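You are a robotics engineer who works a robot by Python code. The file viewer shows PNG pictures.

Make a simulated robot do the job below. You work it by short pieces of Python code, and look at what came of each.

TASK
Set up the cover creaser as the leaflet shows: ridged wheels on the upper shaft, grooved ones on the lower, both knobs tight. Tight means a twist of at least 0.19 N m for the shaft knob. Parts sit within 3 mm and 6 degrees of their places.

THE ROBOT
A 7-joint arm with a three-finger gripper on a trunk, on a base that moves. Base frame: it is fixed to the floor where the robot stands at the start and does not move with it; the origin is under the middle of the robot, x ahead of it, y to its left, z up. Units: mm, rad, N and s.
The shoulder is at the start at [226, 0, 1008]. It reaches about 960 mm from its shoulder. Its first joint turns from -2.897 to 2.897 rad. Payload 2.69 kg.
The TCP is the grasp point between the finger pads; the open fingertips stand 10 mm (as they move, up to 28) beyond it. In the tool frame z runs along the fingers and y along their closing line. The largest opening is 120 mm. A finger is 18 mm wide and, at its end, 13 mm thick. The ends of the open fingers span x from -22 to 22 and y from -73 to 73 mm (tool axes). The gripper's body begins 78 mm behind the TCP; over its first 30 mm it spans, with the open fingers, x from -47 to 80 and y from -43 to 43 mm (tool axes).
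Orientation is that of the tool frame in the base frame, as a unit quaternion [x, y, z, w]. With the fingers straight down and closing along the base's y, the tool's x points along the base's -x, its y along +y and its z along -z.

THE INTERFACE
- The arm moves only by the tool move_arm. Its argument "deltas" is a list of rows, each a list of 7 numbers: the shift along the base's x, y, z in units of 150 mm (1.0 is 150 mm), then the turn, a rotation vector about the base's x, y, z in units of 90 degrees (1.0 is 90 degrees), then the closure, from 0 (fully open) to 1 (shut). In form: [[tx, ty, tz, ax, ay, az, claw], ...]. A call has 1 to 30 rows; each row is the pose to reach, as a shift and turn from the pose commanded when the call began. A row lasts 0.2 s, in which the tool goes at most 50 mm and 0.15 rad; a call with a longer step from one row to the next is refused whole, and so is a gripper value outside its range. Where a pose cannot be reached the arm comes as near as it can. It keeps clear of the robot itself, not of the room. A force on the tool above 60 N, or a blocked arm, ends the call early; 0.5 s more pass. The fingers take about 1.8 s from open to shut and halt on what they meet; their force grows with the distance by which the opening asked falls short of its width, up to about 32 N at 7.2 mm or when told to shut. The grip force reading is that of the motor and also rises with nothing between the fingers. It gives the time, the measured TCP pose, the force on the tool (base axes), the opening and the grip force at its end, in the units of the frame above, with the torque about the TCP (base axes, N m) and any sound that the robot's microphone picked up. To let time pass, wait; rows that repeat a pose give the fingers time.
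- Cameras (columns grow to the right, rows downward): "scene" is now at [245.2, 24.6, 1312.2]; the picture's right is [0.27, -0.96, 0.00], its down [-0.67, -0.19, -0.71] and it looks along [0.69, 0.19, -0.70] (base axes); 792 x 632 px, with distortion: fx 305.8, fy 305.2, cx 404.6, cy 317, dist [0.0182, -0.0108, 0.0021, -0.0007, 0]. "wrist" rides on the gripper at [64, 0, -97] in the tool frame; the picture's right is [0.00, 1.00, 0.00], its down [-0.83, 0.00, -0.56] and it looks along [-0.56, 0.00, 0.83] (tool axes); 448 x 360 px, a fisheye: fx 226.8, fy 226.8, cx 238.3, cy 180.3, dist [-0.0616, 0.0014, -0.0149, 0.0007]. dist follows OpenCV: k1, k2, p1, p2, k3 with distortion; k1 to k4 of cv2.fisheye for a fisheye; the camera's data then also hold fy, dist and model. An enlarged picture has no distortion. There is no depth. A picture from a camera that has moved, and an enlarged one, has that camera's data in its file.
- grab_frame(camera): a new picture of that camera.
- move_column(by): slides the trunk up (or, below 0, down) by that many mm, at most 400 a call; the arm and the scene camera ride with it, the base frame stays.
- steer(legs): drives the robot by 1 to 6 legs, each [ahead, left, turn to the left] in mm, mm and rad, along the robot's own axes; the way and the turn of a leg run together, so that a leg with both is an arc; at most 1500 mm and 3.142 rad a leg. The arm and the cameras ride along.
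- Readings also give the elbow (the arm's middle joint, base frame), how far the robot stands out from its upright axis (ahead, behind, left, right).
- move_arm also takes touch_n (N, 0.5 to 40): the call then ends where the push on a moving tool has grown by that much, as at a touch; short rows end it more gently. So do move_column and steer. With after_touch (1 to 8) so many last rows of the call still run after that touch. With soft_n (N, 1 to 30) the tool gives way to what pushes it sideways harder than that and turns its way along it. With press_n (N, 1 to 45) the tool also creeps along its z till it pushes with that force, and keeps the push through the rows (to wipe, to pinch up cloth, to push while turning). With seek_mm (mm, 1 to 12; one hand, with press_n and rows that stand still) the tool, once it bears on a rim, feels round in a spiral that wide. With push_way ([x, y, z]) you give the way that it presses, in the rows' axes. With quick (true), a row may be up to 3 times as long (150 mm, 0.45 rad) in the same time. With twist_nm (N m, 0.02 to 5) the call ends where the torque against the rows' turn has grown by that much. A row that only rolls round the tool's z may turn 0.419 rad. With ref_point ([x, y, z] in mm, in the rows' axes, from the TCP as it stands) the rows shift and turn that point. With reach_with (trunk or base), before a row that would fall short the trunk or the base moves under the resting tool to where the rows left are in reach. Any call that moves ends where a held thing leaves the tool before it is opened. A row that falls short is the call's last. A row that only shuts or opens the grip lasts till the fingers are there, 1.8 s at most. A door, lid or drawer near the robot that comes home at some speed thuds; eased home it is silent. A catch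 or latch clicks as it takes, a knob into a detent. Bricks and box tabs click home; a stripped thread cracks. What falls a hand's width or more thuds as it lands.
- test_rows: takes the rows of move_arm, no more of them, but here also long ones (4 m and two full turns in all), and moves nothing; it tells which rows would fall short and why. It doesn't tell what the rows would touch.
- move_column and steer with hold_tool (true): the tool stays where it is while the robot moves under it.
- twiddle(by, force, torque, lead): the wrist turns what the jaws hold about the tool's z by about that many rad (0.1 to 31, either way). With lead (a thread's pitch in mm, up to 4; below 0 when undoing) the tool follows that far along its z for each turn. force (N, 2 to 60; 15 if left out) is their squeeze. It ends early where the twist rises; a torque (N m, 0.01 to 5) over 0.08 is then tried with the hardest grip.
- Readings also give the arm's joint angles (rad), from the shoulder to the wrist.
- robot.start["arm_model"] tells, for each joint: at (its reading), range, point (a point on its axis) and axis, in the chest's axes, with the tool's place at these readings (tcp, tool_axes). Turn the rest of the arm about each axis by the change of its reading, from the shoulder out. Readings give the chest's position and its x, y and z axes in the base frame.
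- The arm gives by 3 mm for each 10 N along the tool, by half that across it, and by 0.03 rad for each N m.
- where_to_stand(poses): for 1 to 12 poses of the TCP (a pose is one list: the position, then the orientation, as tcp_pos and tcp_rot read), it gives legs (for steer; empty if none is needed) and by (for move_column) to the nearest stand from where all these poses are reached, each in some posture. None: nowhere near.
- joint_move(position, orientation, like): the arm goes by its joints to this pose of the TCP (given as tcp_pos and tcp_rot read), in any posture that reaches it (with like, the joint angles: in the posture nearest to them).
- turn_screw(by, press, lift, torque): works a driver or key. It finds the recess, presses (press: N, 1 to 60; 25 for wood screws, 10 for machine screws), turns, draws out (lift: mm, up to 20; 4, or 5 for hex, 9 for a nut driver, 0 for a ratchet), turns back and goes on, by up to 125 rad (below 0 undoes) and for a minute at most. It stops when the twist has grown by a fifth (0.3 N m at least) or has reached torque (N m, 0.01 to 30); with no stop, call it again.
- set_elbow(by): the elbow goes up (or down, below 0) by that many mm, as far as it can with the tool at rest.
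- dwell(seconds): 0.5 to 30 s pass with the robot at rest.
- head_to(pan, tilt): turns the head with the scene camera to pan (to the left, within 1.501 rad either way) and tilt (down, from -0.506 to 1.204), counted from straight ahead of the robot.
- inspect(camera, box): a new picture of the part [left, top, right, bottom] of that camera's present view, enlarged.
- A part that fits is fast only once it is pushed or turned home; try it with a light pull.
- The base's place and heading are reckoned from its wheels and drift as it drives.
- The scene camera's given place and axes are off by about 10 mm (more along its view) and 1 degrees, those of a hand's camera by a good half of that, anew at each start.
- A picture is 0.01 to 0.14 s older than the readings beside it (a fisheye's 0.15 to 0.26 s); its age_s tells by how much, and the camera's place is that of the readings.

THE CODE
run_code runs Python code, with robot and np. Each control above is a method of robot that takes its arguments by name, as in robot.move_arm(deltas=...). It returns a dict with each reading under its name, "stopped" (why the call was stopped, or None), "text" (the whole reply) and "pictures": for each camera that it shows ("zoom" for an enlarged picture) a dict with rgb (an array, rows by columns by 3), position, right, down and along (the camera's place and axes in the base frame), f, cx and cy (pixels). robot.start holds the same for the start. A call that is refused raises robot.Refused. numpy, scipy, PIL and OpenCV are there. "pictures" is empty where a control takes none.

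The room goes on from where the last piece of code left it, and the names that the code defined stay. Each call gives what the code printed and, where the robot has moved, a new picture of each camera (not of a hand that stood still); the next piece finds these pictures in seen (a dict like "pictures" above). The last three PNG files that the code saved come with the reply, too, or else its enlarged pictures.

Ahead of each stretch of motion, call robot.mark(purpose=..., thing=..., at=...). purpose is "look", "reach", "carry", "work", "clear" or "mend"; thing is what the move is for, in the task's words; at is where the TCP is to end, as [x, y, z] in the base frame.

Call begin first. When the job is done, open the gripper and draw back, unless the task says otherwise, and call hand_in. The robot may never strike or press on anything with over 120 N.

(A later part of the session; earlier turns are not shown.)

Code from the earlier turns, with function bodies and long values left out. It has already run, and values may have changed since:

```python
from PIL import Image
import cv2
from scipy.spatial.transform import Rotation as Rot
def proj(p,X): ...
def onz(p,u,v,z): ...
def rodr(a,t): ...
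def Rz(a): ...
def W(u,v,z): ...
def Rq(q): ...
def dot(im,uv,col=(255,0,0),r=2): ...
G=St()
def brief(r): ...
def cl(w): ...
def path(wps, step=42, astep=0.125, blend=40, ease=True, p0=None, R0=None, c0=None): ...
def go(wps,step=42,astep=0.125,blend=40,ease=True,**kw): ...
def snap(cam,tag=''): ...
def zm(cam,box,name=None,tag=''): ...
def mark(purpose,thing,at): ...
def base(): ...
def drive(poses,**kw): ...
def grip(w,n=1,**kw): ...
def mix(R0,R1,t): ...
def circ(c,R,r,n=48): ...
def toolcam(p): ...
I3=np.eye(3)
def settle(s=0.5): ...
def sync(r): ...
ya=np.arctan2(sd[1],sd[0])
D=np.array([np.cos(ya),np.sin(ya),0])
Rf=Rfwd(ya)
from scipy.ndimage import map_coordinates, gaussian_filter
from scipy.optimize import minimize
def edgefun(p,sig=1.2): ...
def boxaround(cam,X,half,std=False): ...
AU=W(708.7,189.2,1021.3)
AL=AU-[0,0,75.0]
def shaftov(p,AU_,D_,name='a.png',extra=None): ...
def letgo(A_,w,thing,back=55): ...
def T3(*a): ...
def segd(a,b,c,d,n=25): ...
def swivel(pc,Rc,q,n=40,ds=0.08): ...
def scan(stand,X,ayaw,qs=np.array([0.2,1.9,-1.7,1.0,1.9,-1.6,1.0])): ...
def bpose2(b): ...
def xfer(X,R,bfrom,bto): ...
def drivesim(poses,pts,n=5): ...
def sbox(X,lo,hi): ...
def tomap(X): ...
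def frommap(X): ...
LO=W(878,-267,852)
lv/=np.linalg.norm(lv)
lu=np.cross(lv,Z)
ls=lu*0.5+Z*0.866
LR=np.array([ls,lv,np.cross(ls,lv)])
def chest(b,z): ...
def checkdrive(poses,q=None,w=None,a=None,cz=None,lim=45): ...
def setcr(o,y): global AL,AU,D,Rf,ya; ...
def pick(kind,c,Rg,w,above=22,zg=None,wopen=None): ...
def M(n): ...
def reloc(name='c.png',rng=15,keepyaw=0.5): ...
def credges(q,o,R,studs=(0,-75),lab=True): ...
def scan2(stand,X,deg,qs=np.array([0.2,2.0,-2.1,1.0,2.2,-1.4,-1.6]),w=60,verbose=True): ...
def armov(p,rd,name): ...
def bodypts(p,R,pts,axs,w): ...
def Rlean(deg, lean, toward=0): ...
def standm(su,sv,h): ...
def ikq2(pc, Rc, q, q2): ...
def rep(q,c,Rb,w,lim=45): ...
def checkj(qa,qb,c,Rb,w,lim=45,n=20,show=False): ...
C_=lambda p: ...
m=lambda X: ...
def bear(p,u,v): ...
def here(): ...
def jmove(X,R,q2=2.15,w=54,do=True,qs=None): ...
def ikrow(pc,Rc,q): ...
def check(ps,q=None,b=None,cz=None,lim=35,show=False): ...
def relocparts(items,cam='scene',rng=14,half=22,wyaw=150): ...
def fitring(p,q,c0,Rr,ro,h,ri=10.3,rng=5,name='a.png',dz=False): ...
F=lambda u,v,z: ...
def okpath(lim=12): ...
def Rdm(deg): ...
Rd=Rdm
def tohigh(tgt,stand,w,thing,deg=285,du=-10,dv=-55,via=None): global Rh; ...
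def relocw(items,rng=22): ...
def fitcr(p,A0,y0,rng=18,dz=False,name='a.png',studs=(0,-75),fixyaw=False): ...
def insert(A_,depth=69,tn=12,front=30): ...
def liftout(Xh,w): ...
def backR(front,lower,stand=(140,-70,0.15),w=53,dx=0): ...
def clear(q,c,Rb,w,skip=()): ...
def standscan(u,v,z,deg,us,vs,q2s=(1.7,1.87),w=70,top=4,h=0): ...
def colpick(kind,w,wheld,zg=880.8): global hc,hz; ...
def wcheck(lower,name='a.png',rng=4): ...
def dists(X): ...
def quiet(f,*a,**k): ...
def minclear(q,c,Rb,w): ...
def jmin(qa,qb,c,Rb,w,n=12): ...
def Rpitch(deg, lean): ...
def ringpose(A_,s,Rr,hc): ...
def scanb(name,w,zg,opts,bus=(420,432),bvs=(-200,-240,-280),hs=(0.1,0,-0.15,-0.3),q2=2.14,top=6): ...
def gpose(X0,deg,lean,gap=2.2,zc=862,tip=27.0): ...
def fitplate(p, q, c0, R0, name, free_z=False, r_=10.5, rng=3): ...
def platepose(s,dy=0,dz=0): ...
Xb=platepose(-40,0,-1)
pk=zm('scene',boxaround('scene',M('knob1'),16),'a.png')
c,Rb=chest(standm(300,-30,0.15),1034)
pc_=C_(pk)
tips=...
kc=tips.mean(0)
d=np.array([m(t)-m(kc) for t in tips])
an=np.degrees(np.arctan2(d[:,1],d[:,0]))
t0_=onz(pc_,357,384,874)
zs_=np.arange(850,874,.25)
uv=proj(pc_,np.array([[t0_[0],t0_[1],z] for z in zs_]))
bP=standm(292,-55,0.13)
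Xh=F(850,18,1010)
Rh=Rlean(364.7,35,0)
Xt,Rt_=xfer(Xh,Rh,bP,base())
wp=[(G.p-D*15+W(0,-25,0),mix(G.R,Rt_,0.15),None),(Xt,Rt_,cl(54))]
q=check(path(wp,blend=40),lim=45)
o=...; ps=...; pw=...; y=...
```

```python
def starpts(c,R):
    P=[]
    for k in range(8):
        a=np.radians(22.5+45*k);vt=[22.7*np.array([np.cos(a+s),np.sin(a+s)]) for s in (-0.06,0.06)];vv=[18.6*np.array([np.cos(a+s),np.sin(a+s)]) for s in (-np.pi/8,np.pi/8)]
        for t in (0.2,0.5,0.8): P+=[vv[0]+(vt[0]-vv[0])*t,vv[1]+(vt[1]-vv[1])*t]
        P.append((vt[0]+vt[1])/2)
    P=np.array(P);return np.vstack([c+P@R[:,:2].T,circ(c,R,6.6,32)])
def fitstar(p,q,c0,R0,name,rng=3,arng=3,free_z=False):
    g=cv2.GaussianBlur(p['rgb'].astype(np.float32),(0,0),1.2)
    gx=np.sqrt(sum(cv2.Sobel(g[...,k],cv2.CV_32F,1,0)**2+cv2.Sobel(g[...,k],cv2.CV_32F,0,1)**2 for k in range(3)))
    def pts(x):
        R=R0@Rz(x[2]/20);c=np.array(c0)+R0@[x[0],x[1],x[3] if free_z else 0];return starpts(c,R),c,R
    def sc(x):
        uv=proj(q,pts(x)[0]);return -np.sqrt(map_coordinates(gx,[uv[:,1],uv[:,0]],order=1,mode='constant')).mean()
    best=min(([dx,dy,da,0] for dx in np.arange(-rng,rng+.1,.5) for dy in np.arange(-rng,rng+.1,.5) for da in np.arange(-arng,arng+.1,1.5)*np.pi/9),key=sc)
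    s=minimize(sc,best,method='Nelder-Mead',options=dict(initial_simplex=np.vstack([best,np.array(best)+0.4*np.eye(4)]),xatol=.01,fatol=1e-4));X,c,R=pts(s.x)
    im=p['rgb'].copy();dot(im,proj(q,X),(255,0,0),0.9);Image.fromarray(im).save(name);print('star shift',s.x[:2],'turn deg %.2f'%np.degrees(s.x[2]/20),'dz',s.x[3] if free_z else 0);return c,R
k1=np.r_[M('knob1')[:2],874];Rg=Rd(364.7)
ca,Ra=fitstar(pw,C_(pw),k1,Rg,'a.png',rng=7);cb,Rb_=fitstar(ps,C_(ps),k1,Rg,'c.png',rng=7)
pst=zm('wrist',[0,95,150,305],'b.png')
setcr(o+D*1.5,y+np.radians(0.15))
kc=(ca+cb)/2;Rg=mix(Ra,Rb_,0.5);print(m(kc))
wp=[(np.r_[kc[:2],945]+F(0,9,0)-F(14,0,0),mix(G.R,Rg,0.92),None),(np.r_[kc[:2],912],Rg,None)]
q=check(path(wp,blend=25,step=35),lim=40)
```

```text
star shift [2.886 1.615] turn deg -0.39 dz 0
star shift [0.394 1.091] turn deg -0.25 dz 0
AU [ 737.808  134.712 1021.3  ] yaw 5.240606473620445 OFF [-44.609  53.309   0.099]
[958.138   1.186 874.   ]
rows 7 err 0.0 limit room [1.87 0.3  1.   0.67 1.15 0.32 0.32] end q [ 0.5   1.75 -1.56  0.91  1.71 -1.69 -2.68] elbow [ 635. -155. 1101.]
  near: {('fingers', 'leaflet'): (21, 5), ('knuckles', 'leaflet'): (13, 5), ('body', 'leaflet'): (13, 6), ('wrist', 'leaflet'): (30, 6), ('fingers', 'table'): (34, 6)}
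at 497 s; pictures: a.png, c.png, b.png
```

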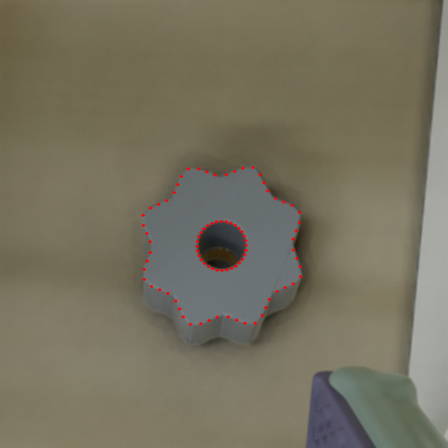

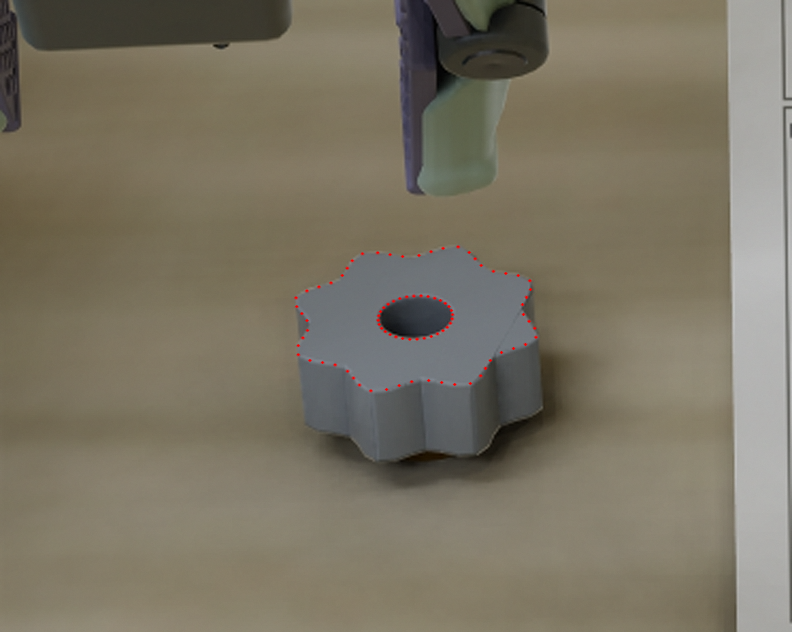

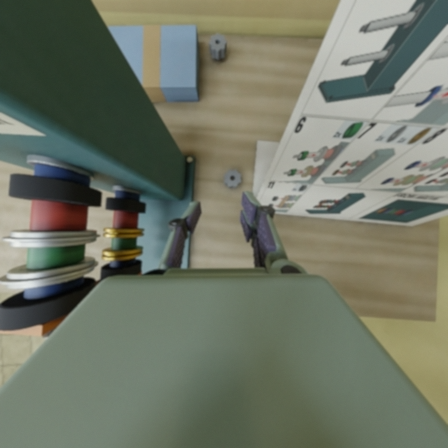

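```python
r=go(wp,blend=25,step=35);settle();print(rep(*here(),54))
pw=zm('wrist',boxaround('wrist',kc,40));kc2,Rg2=fitstar(pw,C_(pw),kc,Rg,'a.png',rng=4);print('knob - tcp',Rg.T@(kc2-G.p),'tilt',np.degrees(Rot.from_matrix(Rg2.T@G.R).as_rotvec()))
```

```text
t 499.8 stop: None tcp [966.33, 95.25, 913.83] uvz [967.925 -77.378 913.83 ] F [0.1, 0.1, -0.4] Tq [0.0, -0.03, 0.01] w 54.5 ff 0.1
   q [0.497, 1.733, -1.532, 0.902, 1.672, -1.705, -2.688] elbow [ 633.102 -199.363 1099.3  ] base [87.4, -64.7, 0.204] chest z 1038.2
   > joints allow a turn about the tool's z of: [5.76, -0.175]
   > stops so far: 1
{('fingers', 'leaflet'): 23, ('knuckles', 'leaflet'): 14, ('body', 'leaflet'): 14, ('wrist', 'leaflet'): 30}
star shift [0.094 1.437] turn deg -0.09 dz 0
knob - tcp [-0.417  0.928 40.125] tilt [-0.216 -0.111 -0.153]
at 500 s; pictures: scene, wrist, a.png
```

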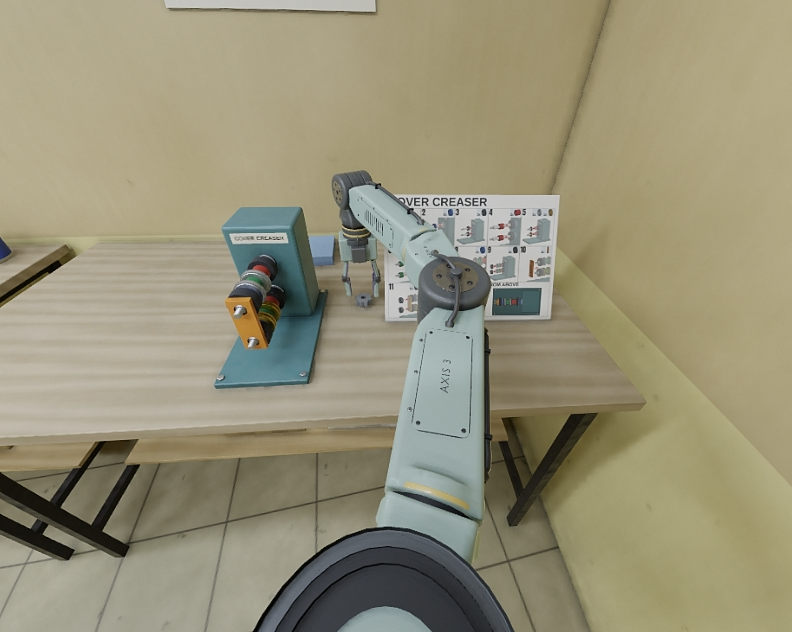

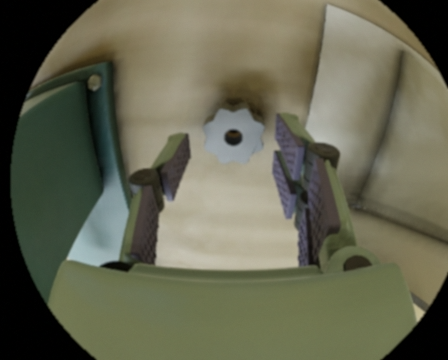

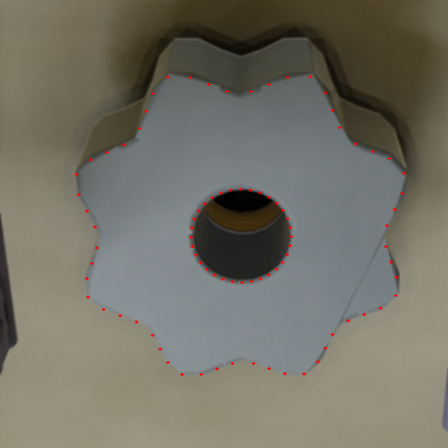

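```python
r=go([(np.r_[kc2[:2],884],Rg2,None)],step=12,touch_n=6);print(rep(*here(),54),'err',Rg2.T@(G.meas-np.r_[kc2[:2],884]))
r=grip(30);hz=G.meas[2]-874
p=zm('wrist',[232-60,155-60,232+60,155+60]);hc,Rk_=fitstar(p,toolcam(p),[0,0,hz],I3,'c.png',rng=4,arng=6);print(hc)
```

```text
t 502.1 stop: None tcp [966.33, 93.9, 882.02] uvz [967.686 -78.706 882.02 ] F [-0.4, -0.2, 0.1] Tq [-0.01, 0.0, -0.02] w 54.5 ff 0.0
   q [0.522, 1.698, -1.56, 0.944, 1.674, -1.651, -2.667] elbow [ 628.773 -204.783 1082.1  ] base [87.4, -64.7, 0.204] chest z 1038.8
   > joints allow a turn about the tool's z of: [5.76, -0.349]
   > stops so far: 1
{('fingers', 'leaflet'): 16, ('knuckles', 'leaflet'): 13, ('body', 'leaflet'): 11, ('wrist', 'leaflet'): 20} err [0.093 0.309 1.981]
t 503.0 stop: None tcp [966.32, 93.9, 882.02] uvz [967.676 -78.705 882.02 ] F [0.0, 1.3, -0.5] Tq [0.0, 0.04, -0.02] w 43.8 ff 31.7
   q [0.522, 1.698, -1.56, 0.944, 1.674, -1.651, -2.667] elbow [ 628.773 -204.783 1082.1  ] base [87.4, -64.7, 0.204] chest z 1038.8
   > mean force: [-0.34, 0.17, 0.0]
   > joints allow a turn about the tool's z of: [5.76, -0.349]
   > stops so far: 1
star shift [ 1.235 -0.049] turn deg -0.46 dz 0
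[ 1.235 -0.049  8.023]
at 503 s; pictures: scene, wrist, c.png
```

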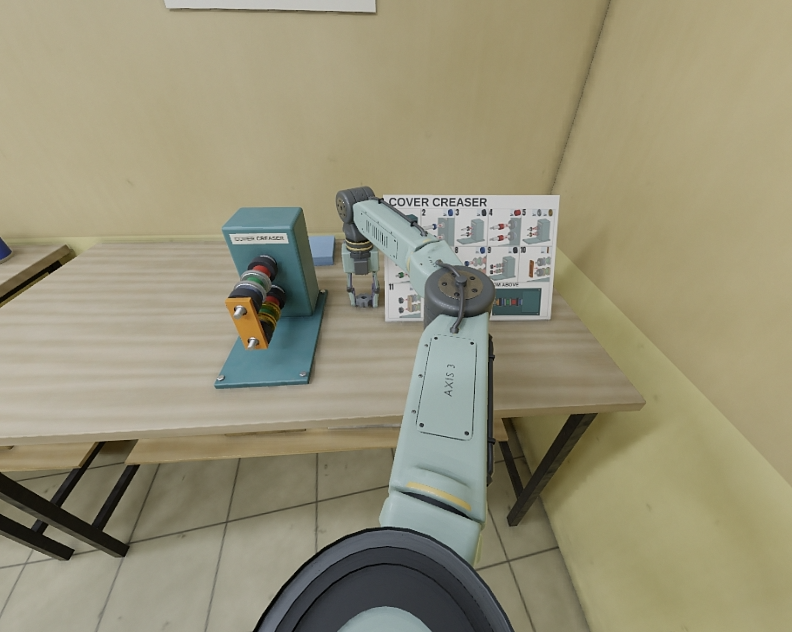

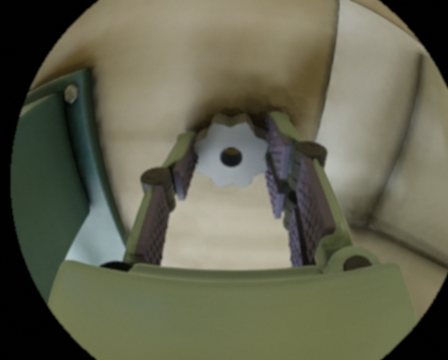

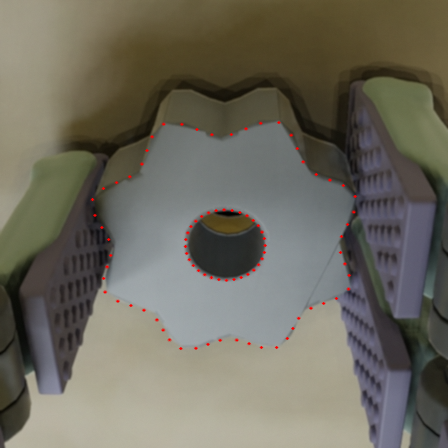

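```python
mark('carry','knob',AU-D*25)
bR=standm(112,-60,0.15);Xh=F(850,20,1005);Rh=Rlean(362,38,0)
wp=[(G.p+[0,0,35]+F(0,5,0)-F(0,0,0),G.R,None),(G.p+[0,0,70]+F(0,14,0)-F(25,0,0),mix(G.R,Rh,0.15),None),(Xh,Rh,None)]
q=check(path(wp,blend=25,step=35),lim=40);checkdrive([bR],q,44)
if okpath(10):
    go(wp,blend=25,step=35);drive([bR])
    o,y=reloc('b.png',rng=14);print(G.score)
    if G.score>520: setcr(o+D*1.5,y+np.radians(0.15))
    p=zm('wrist',[232-60,155-60,232+60,155+60]);hc,Rk_=fitstar(p,toolcam(p),hc,I3,'c.png',rng=2,arng=3);print(hc)
    def knobpose(A_,s,dy=0,dz=-1.0): return A_+D*(s-24)+Rz(ya)@[0,dy,dz]-Rf@hc   # s: hub face along the stud
    Xi=knobpose(AU,-14)
    wp=[(Xi-D*28+W(0,-50,0),mix(G.R,Rf,0.8),None),(Xi-D*14,Rf,None),(Xi,Rf,None)]
    q=check(path(wp,blend=30),lim=40)
```

```text
rows 8 err 0.0 limit room [1.82 0.29 1.01 0.55 1.17 0.33 0.32] end q [ 1.05  1.87 -1.34  2.01  1.36 -1.31 -1.98] elbow [ 527. -306. 1153.]
  near: {('fingers', 'table'): (23, 0), ('fingers', 'leaflet'): (35, 1), ('knuckles', 'leaflet'): (16, 0), ('body', 'leaflet'): (14, 0), ('wrist', 'leaflet'): (28, 0)}
  drive near: {} base u max 70 v min -94
t 505.0 stop: None tcp [855.46, 106.21, 1003.11] uvz [ 860.748  -46.957 1003.11 ] F [-0.1, 0.5, -1.2] Tq [-0.03, 0.03, -0.02] w 43.8 ff 31.8
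   q [1.052, 1.873, -1.342, 2.019, 1.361, -1.304, -1.967] elbow [ 504.032 -344.095 1152.   ] base [87.4, -64.7, 0.204] chest z 1037.3
   > joints allow a turn about the tool's z of: [5.236, -1.047]
   > stops so far: 1
legs [[-180.168   20.047    0.025]]
t 506.8 stop: None tcp [671.84, 101.61, 1003.59] uvz [ 679.216  -18.968 1003.59 ] F [0.6, 0.4, 0.0] Tq [0.01, 0.01, 0.01] w 43.8 ff 31.5
   q [1.051, 1.873, -1.342, 2.016, 1.363, -1.306, -1.97] elbow [ 333.119 -321.573 1149.8  ] base [-95.2, -80.4, 0.224] chest z 1037.6
   > stops so far: 1
creaser shift along,left -2.4 -3.5 dz 0.0 yaw -0.33 deg score 653
652.5570627376609
AU [ 736.558  131.274 1021.3  ] yaw 5.06219656582887 OFF [-44.564  57.1     0.102]
star shift [0.278 0.177] turn deg -1.47 dz 0
[1.514 0.128 8.023]
rows 9 err 0.0 limit room [1.82 0.28 0.78 0.25 1.58 0.27 1.1 ] end q [ 0.54  1.86 -1.79  2.17  0.18 -1.71 -1.23] elbow [ 446. -157. 1134.]
  near: {('fingers', 'shaftU'): (21, 8)}
at 507 s; pictures: scene, wrist, b.png, c.png
```

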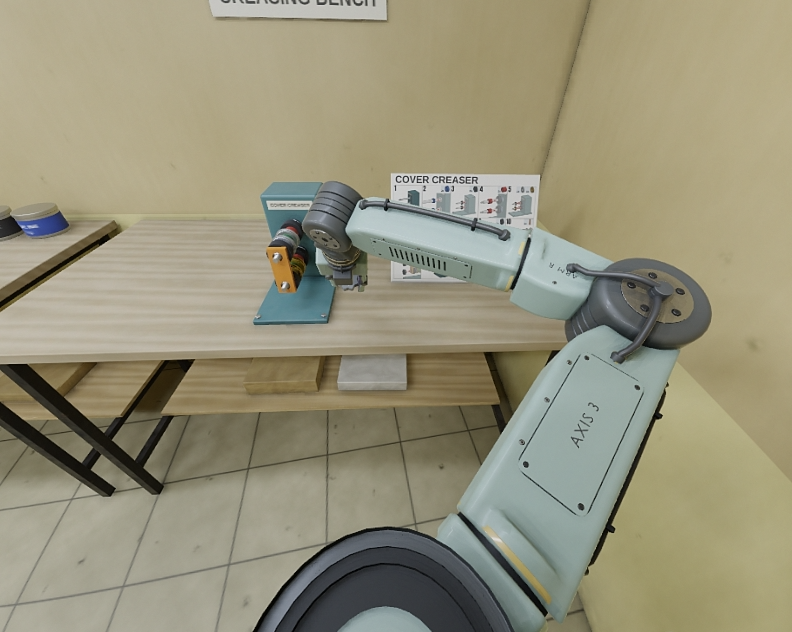

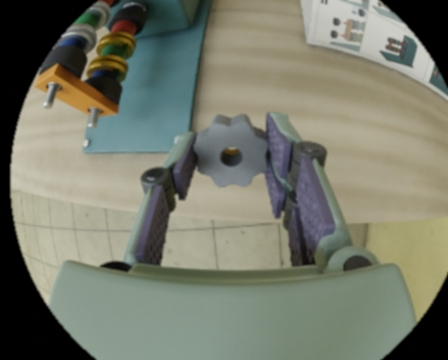

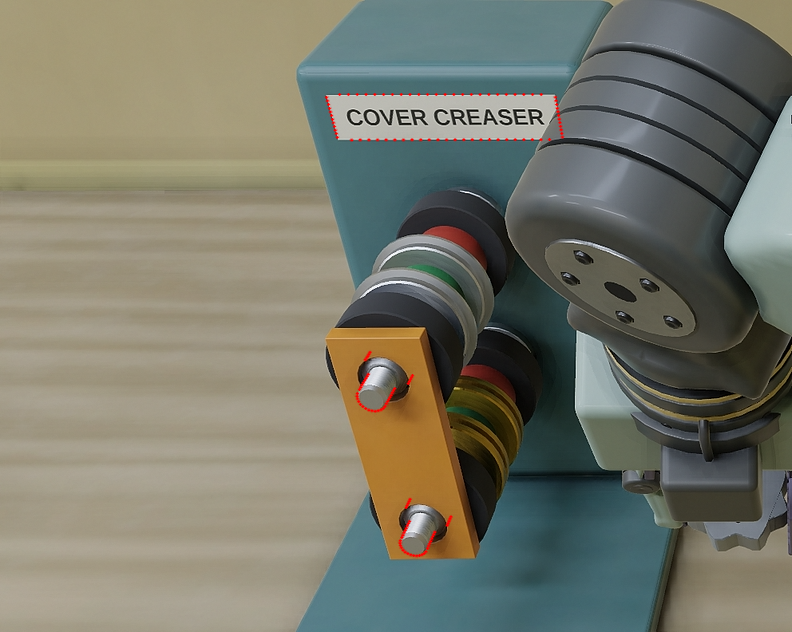

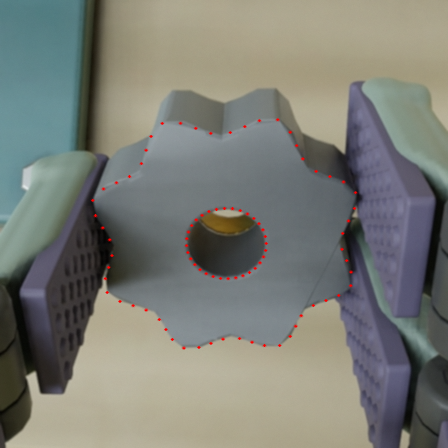

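```python
go(wp,blend=30);settle();print('off',Rf.T@(G.p-Xi),'tilt',np.degrees(Rot.from_matrix(Rf.T@G.R).as_rotvec()))
uv=proj(C_(snap('wrist')),np.array([AU,AL,AU+D*180+[0,0,66]]));print(uv)
p=zm('wrist',[125,10,340,235]);o,y=fitcr(p,AU-[0,0,0.6],ya,rng=4,studs=(-75,),dz=True,name='a.png')
ps=zm('scene',[245,225,315,300],'b.png')
pl=zm('wrist',[232-30,215-30,232+30,215+30],'c.png')
```

```text
t 509.7 stop: None tcp [656.79, 253.67, 1018.82] uvz [ 691.331  133.353 1018.82 ] F [0.4, -0.5, -1.0] Tq [0.01, 0.01, 0.0] w 43.8 ff 31.3
   q [0.55, 1.848, -1.777, 2.175, 0.168, -1.709, -1.239] elbow [ 438.652 -189.067 1129.3  ] base [-95.7, -80.5, 0.224] chest z 1037.9
   > joints allow a turn about the tool's z of: [5.76, -2.094]
   > stops so far: 1
off [0.008 2.017 0.885] tilt [ 0.027 -0.121  0.069]
[[229.869 131.4  ]
 [231.984 210.797]
 [233.267  43.761]]
creaser shift along,left 3.1 -0.7 dz -0.3 yaw 0.39 deg score 464
at 510 s; pictures: scene, wrist, a.png, b.png, c.png
```

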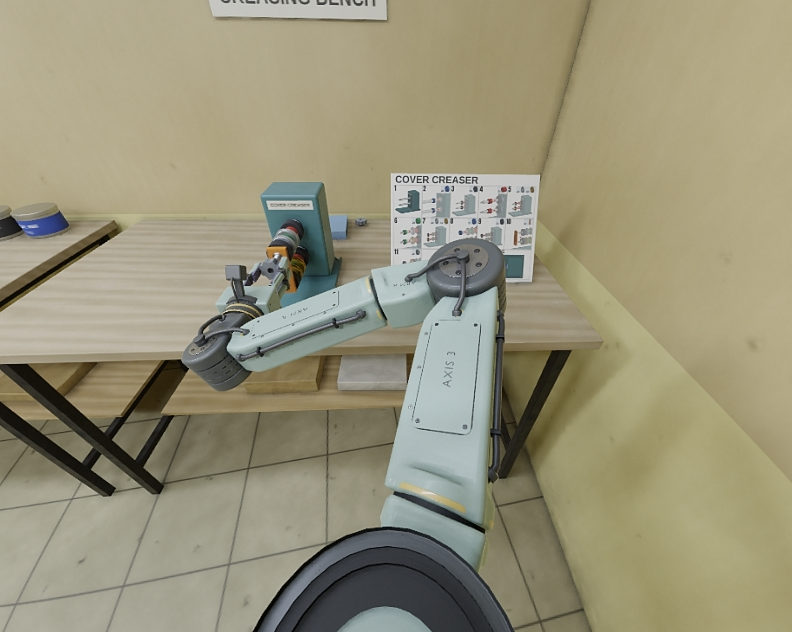

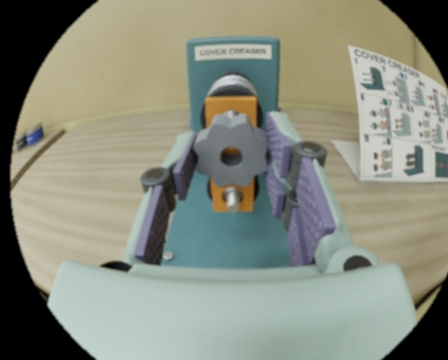

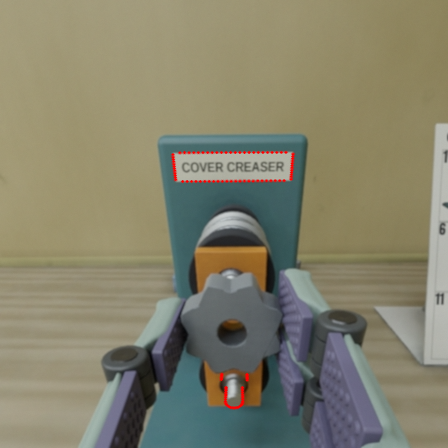

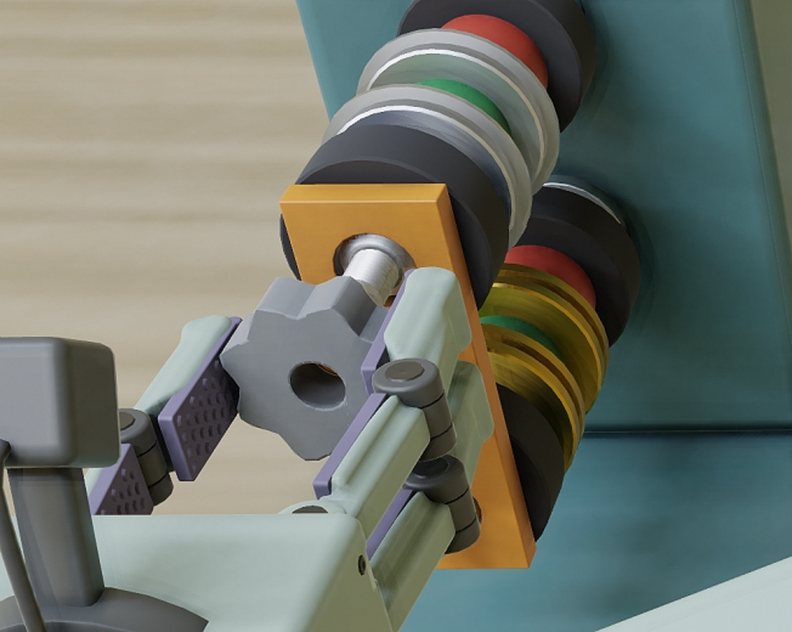

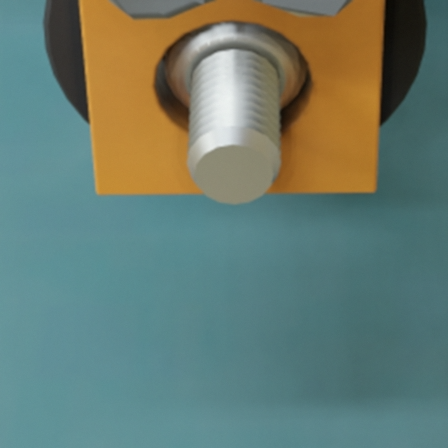

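```python
pu=zm('wrist',[232-30,110-30,232+30,110+30],'a.png')
def ovl(p,t,name):
    q=C_(p);im=p['rgb'].copy()
    for dz in (0,-75):
        c=AU+Rz(ya)@t+[0,0,dz]
        for s,r_ in ((0,4.8),(1.5,6),(20.3,10.5)): dot(im,proj(q,circ(c+D*s,Rf,r_,36)),(255,0,0),0.9)
    c=AU+Rz(ya)@t+[0,0,-37.5]+D*20.3
    dot(im,proj(q,np.array([c+Rf@[a,b,0] for a in (-57.5,57.5) for b in np.linspace(-19.8,19.8,9)]+[c+Rf@[a,b,0] for a in np.linspace(-57.5,57.5,31) for b in (-19.8,19.8)])),(0,0,255),1)
    Image.fromarray(im).save(name)
ovl(pu,np.zeros(3),'b.png');ovl(pl,np.zeros(3),'c.png')
```

```text
at 510 s; pictures: a.png, b.png, c.png
```

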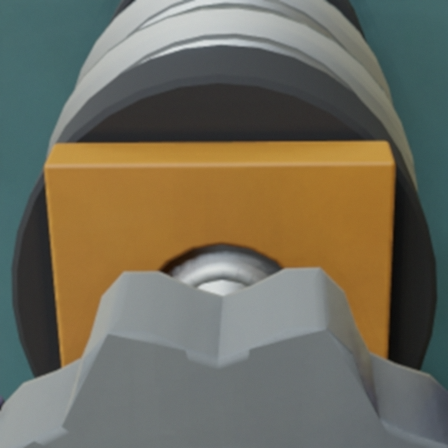

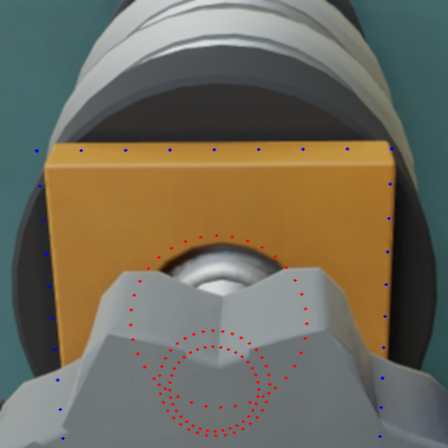

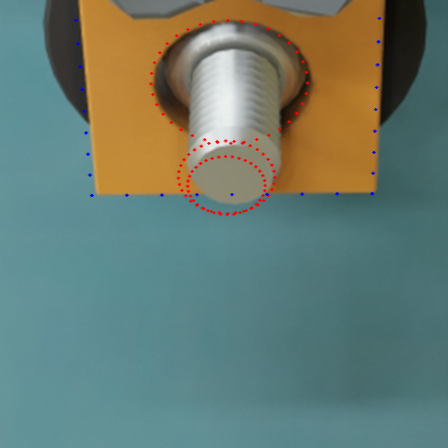

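```python
setcr(AU+Rz(ya)@[2.5,-0.7,0],ya)
def kstate():
    s_=Rf.T@(G.meas+Rq(G.r['tcp_rot'])@hc-AU);print('knob centre (up,right)',s_[:2],'hub at %.2f'%(s_[2]+24),'F(up,right,along)',Rf.T@G.r['ft_force'],'Tq',Rf.T@G.r['ft_torque'])
r=go([(knobpose(AU,-8,0,-0.5),Rf,None),(knobpose(AU,21,0,-0.5),Rf,None)],step=4,blend=2,touch_n=5);kstate()
ps=zm('scene',[245,225,315,300],'b.png');p=zm('wrist',[232-60,155-60,232+60,155+60],'a.png')
```

```text
AU [ 738.986  130.353 1021.3  ] yaw 5.06219656582887 OFF [-47.151  57.315   0.102]
t 512.6 stop: stopped in row 9: the force on the tool changed by as much as was asked; the commanded pose now lies on the row's line, as far along as the tool got tcp [681.75, 257.2, 1019.69] uvz [ 716.522  132.408 1019.69 ] F [0.4, -1.9, -0.1] Tq [-0.01, 0.02, -0.02] w 43.8 ff 32.0
   q [0.548, 1.84, -1.782, 2.101, 0.159, -1.641, -1.251] elbow [ 440.388 -189.582 1126.7  ] base [-95.7, -80.5, 0.224] chest z 1038.0
   > joints allow a turn about the tool's z of: [5.76, -2.094]
   > stops so far: 1
   > stopped in row 9: the force on the tool changed by as much as was asked; the commanded pose now lies on the row's line, as far along as the tool got
knob centre (up,right) [-0.11   0.106] hub at 9.47 F(up,right,along) [-0.1    1.928  0.231] Tq [-0.02  -0.021 -0.008]
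at 513 s; pictures: scene, wrist, b.png, a.png
```

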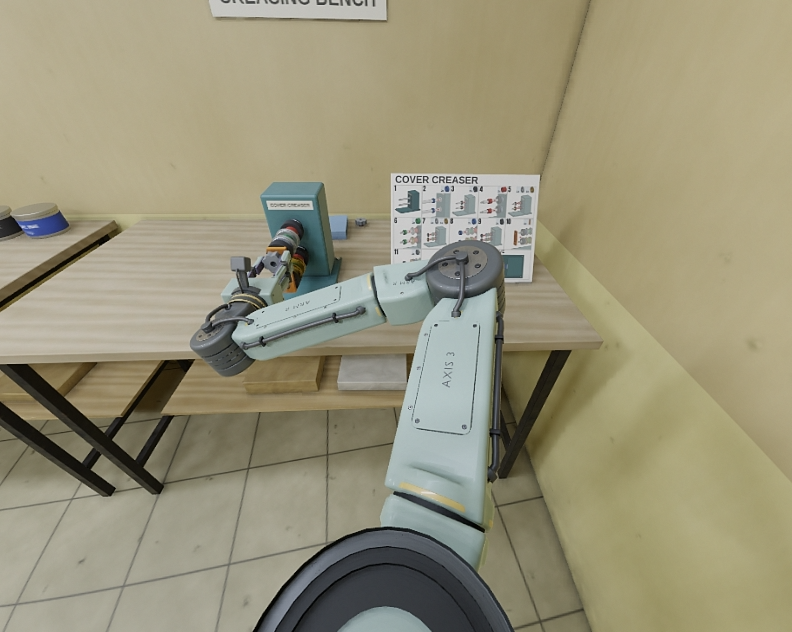

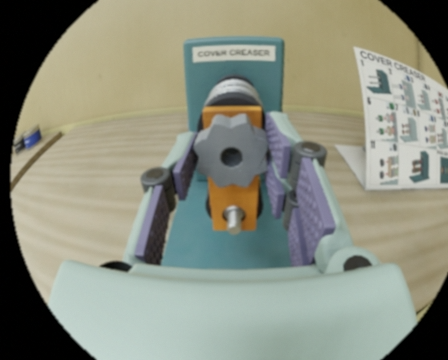

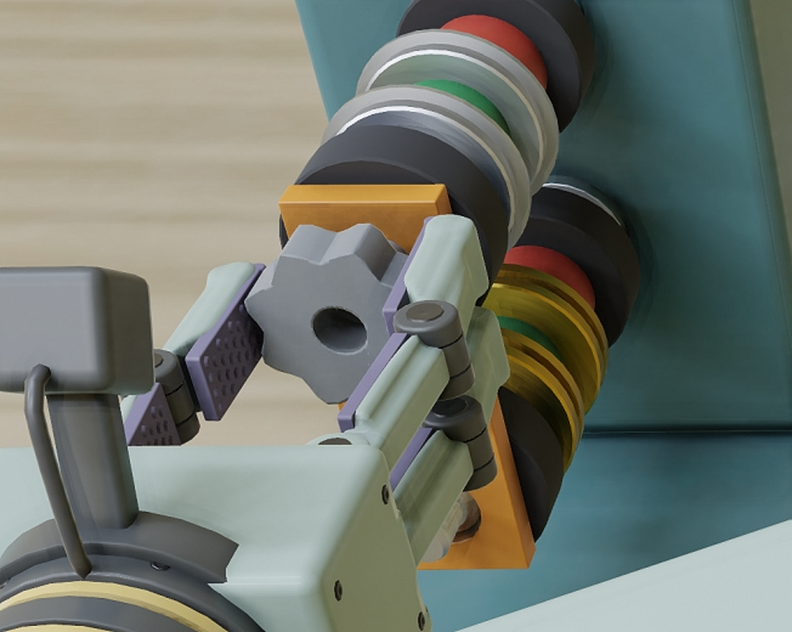

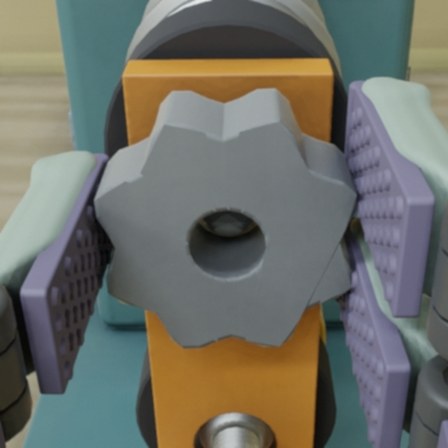

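```python
def rollrows(tot,n,off,adv=0,claw=None,pre=0):
    # rows that roll about the tool's z through the point off (tool axes)
    R0=G.R;z=R0[:,2];o_=R0@np.array([off[0],off[1],0]);rows=[]
    for a in [0]*pre+list(np.linspace(0,tot,n+1)[1:]):
        Q=rodr(z,a);sh=o_-Q@o_+z*adv*a/(2*np.pi);rows.append([float(x) for x in np.r_[sh/150,z*a/(np.pi/2),G.claw if claw is None else claw]])
    return rows
def after(r):
    sync(r);G.meas=G.p.copy();brief(r);kstate();print('roll from camera-up %.2f'%np.arctan2((Rf.T@G.R)[1,0],(Rf.T@G.R)[0,0]))
mark('work','knob',AU-D*10)
r=robot.move_arm(deltas=rollrows(1.5,10,[1.0,0.1],pre=4),press_n=6,twist_nm=0.2);after(r)
ps=zm('scene',[245,225,315,300],'b.png')
```

```text
t 515.9 stop: None tcp [682.08, 258.99, 1020.48] uvz [ 717.163  134.111 1020.48 ] F [-5.6, -7.0, -2.4] Tq [-0.03, -0.08, 0.05] w 43.8 ff 31.9
   q [0.569, 1.272, -1.445, 2.098, -0.215, -1.627, -0.323] elbow [ 432.743 -195.929  933.6  ] base [-94.4, -82.7, 0.224] chest z 1037.9
   > joints allow a turn about the tool's z of: [4.189, -3.491]
   > stops so far: 1
knob centre (up,right) [-0.851 -0.251] hub at 9.94 F(up,right,along) [-2.4    6.479 -6.196] Tq [ 0.05   0.077 -0.037]
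roll from camera-up 1.50
at 516 s; pictures: scene, wrist, b.png
```

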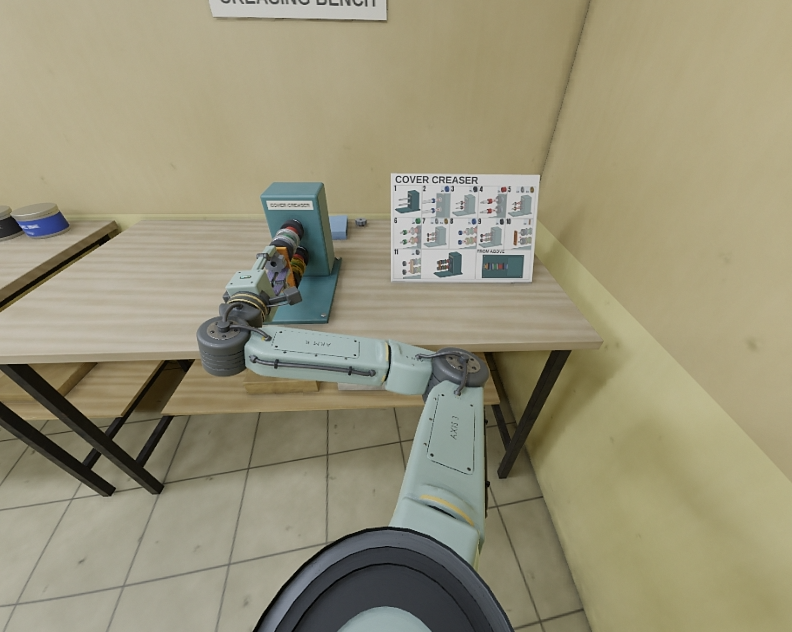

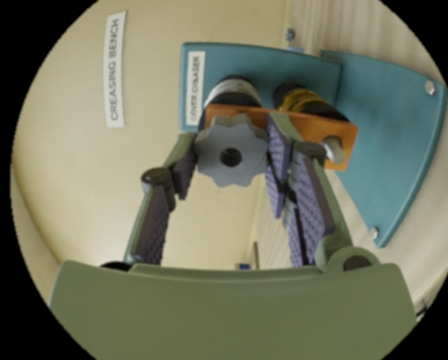

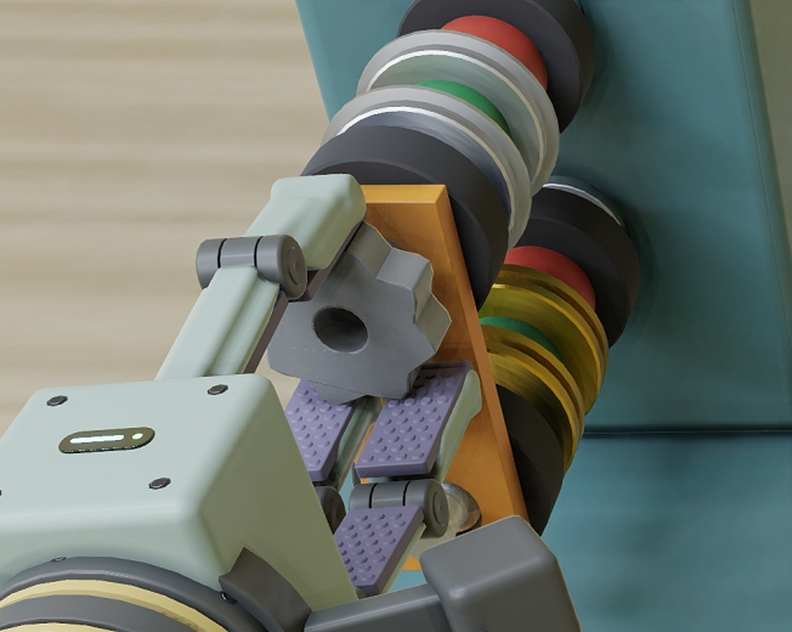

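```python
r=go([(G.p+Rf@[-0.1,1.6,-0.6],G.R,None)],quiet=True);kstate()
r=robot.twiddle(by=12.0,force=18,torque=0.3,lead=1.75);after(r);print(r['text'])
ps=zm('scene',[245,225,315,300],'b.png')
```

```text
knob centre (up,right) [-0.906 -0.259] hub at 9.94 F(up,right,along) [-1.1    3.855 -2.952] Tq [-0.06  -0.01   0.001]
t 556.1 stop: None tcp [685.11, 256.16, 1017.99] uvz [ 719.644  130.789 1017.99 ] F [0.3, -0.3, -0.1] Tq [0.0, 0.03, 0.02] w 64.6 ff 0.1
   q [-0.311, 0.487, -0.178, 2.094, -0.668, -1.169, 1.34] elbow [303.739  24.5   735.5  ] base [-94.3, -82.7, 0.224] chest z 1039.6
   > mean force: [0.01, 0.01, -0.11]
   > stops so far: 1
   > fingers rolled: 12.008
   > strokes: 5
knob centre (up,right) [-4.188  0.044] hub at 12.72 F(up,right,along) [-0.1    0.325  0.272] Tq [ 0.02  -0.03   0.003]
roll from camera-up -2.21
time: 556.1
tcp_pos: [682.9, 257.1, 1018.2]
tcp_rot: [0.292, 0.648, 0.343, 0.614]
ft_force: [0.3, -0.3, -0.1]
mean force: [0.01, 0.01, -0.11]
ft_torque: [0.0, 0.03, 0.02]
width: 64.6
finger_force: 0.1
joint angles: [-0.311, 0.487, -0.178, 2.094, -0.668, -1.169, 1.34]
elbow: [294.6, 77.9, 735.5]
trunk travel left (down, up): [-615.0, -2.0]
robot x, y, heading: [-94.3, -82.7, 0.224]
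stands out: [868.0, 306.0, 306.0, 306.0]
chest position: [28.9, -53.6, 1039.6]
chest axes: [[0.9742, 0.2256, 0.0], [-0.2256, 0.9742, 0.0], [0.0, 0.0, 1.0]]
head pan, tilt: [-0.201, 0.7]
stops so far: 1
fingers rolled: 12.008
strokes: 5
at 556 s; pictures: scene, wrist, b.png
```

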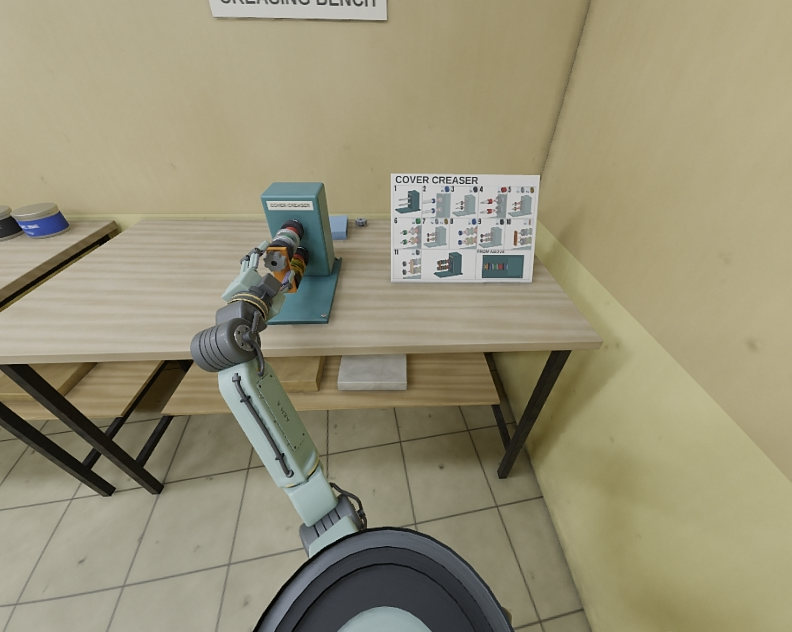

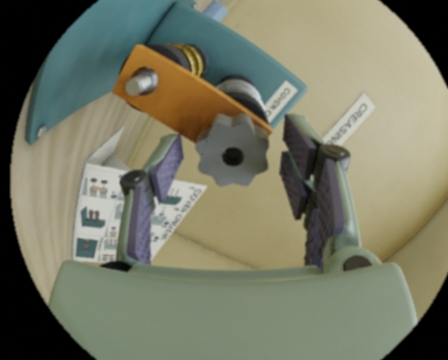

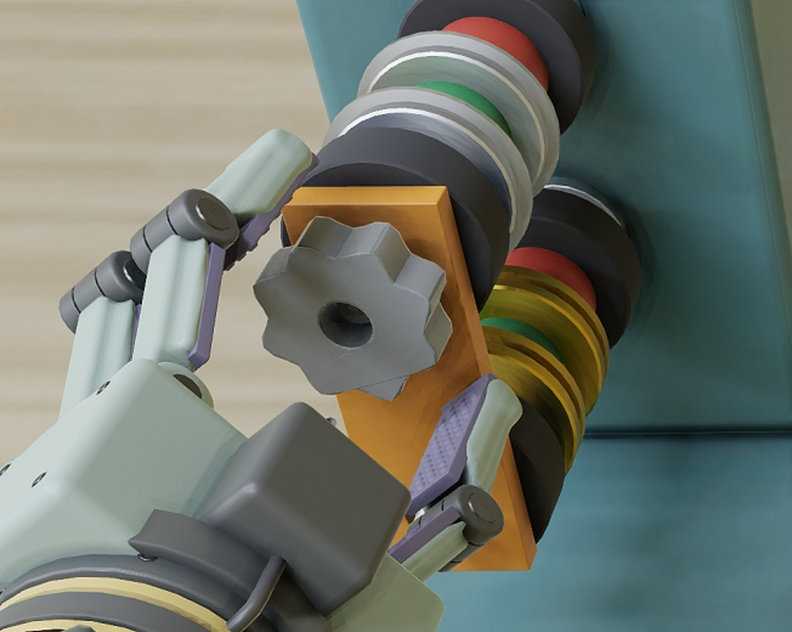

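```python
def headS(ps,hole,cornerL,cornerR,A_=None):
    # knob's outer face measured against the plate's top front edge
    A_=AU if A_ is None else A_
    q=C_(ps);mid=AU+D*19+[0,0,19.3];uv=proj(q,np.array([mid-Rf[:,1]*19.7,mid+Rf[:,1]*19.7])).mean(0);sh=(np.array(cornerL)+cornerR)/2-uv
    ss=np.arange(-30,5,.05);U_=proj(q,A_+np.outer(ss,D))+sh;i=np.argmin(np.linalg.norm(U_-hole,axis=1));print('hub at %.2f (plate face 19), miss px'%(ss[i]+24),U_[i]-hole);return ss[i]+24
L_=[x for x in G.log if x['cam']=='scene'][-3:]
headS(L_[0],(339,329),(280,201),(447,200));headS(L_[1],(341,329),(280,201),(448,200));headS(L_[2],(345,323),(284,203),(448,202))
p=zm('wrist',[232-60,155-60,232+60,155+60]);c_,R_=fitstar(p,toolcam(p),hc,I3,'c.png',rng=3,arng=22.5,free_z=True);print(c_)
c_,R_=fitstar(p,toolcam(p),hc,I3,'c.png',rng=3,arng=22.5);print(c_)
```

```text
hub at 9.35 (plate face 19), miss px [7.09  3.966]
hub at 9.65 (plate face 19), miss px [5.927 3.276]
hub at 13.15 (plate face 19), miss px [7.822 4.362]
star shift [-0.873  0.733] turn deg -1.49 dz 1.882062103548087
[0.641 0.862 9.905]
star shift [0.191 0.863] turn deg -1.51 dz 0
[1.705 0.991 8.023]
at 556 s; pictures: c.png
```

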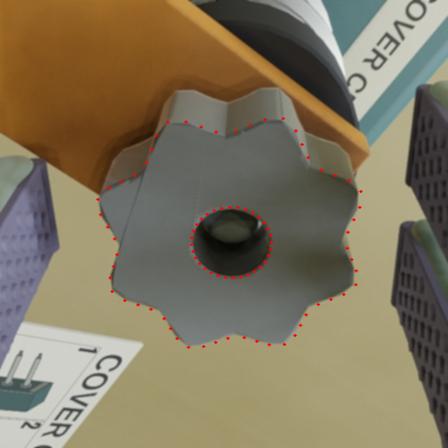

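```python
r=robot.twiddle(by=28.0,force=18,torque=0.3,lead=1.8);after(r)
ps=zm('scene',[245,225,315,300],'b.png');p=zm('wrist',[232-60,155-60,232+60,155+60],'a.png')
```

```text
t 609.0 stop: the twist at the wrist rose to the torque asked for tcp [686.77, 257.73, 1021.23] uvz [ 721.556  132.04  1021.23 ] F [-0.1, 0.5, 1.5] Tq [0.0, -0.03, -0.01] w 64.6 ff 0.1
   q [-1.447, 1.079, 1.304, 2.087, -0.543, -0.576, 1.52] elbow [176.058 264.706 876.8  ] base [-94.3, -82.7, 0.224] chest z 1039.5
   > mean force: [0.04, 0.14, 0.08]
   > stops so far: 1
   > fingers rolled: 11.38
   > strokes: 6
   > stopped: the twist at the wrist rose to the torque asked for
knob centre (up,right) [ 0.749 -1.323] hub at 14.52 F(up,right,along) [ 1.5   -0.507 -0.055] Tq [-0.01   0.03  -0.003]
roll from camera-up -1.01
at 609 s; pictures: scene, wrist, b.png, a.png
```

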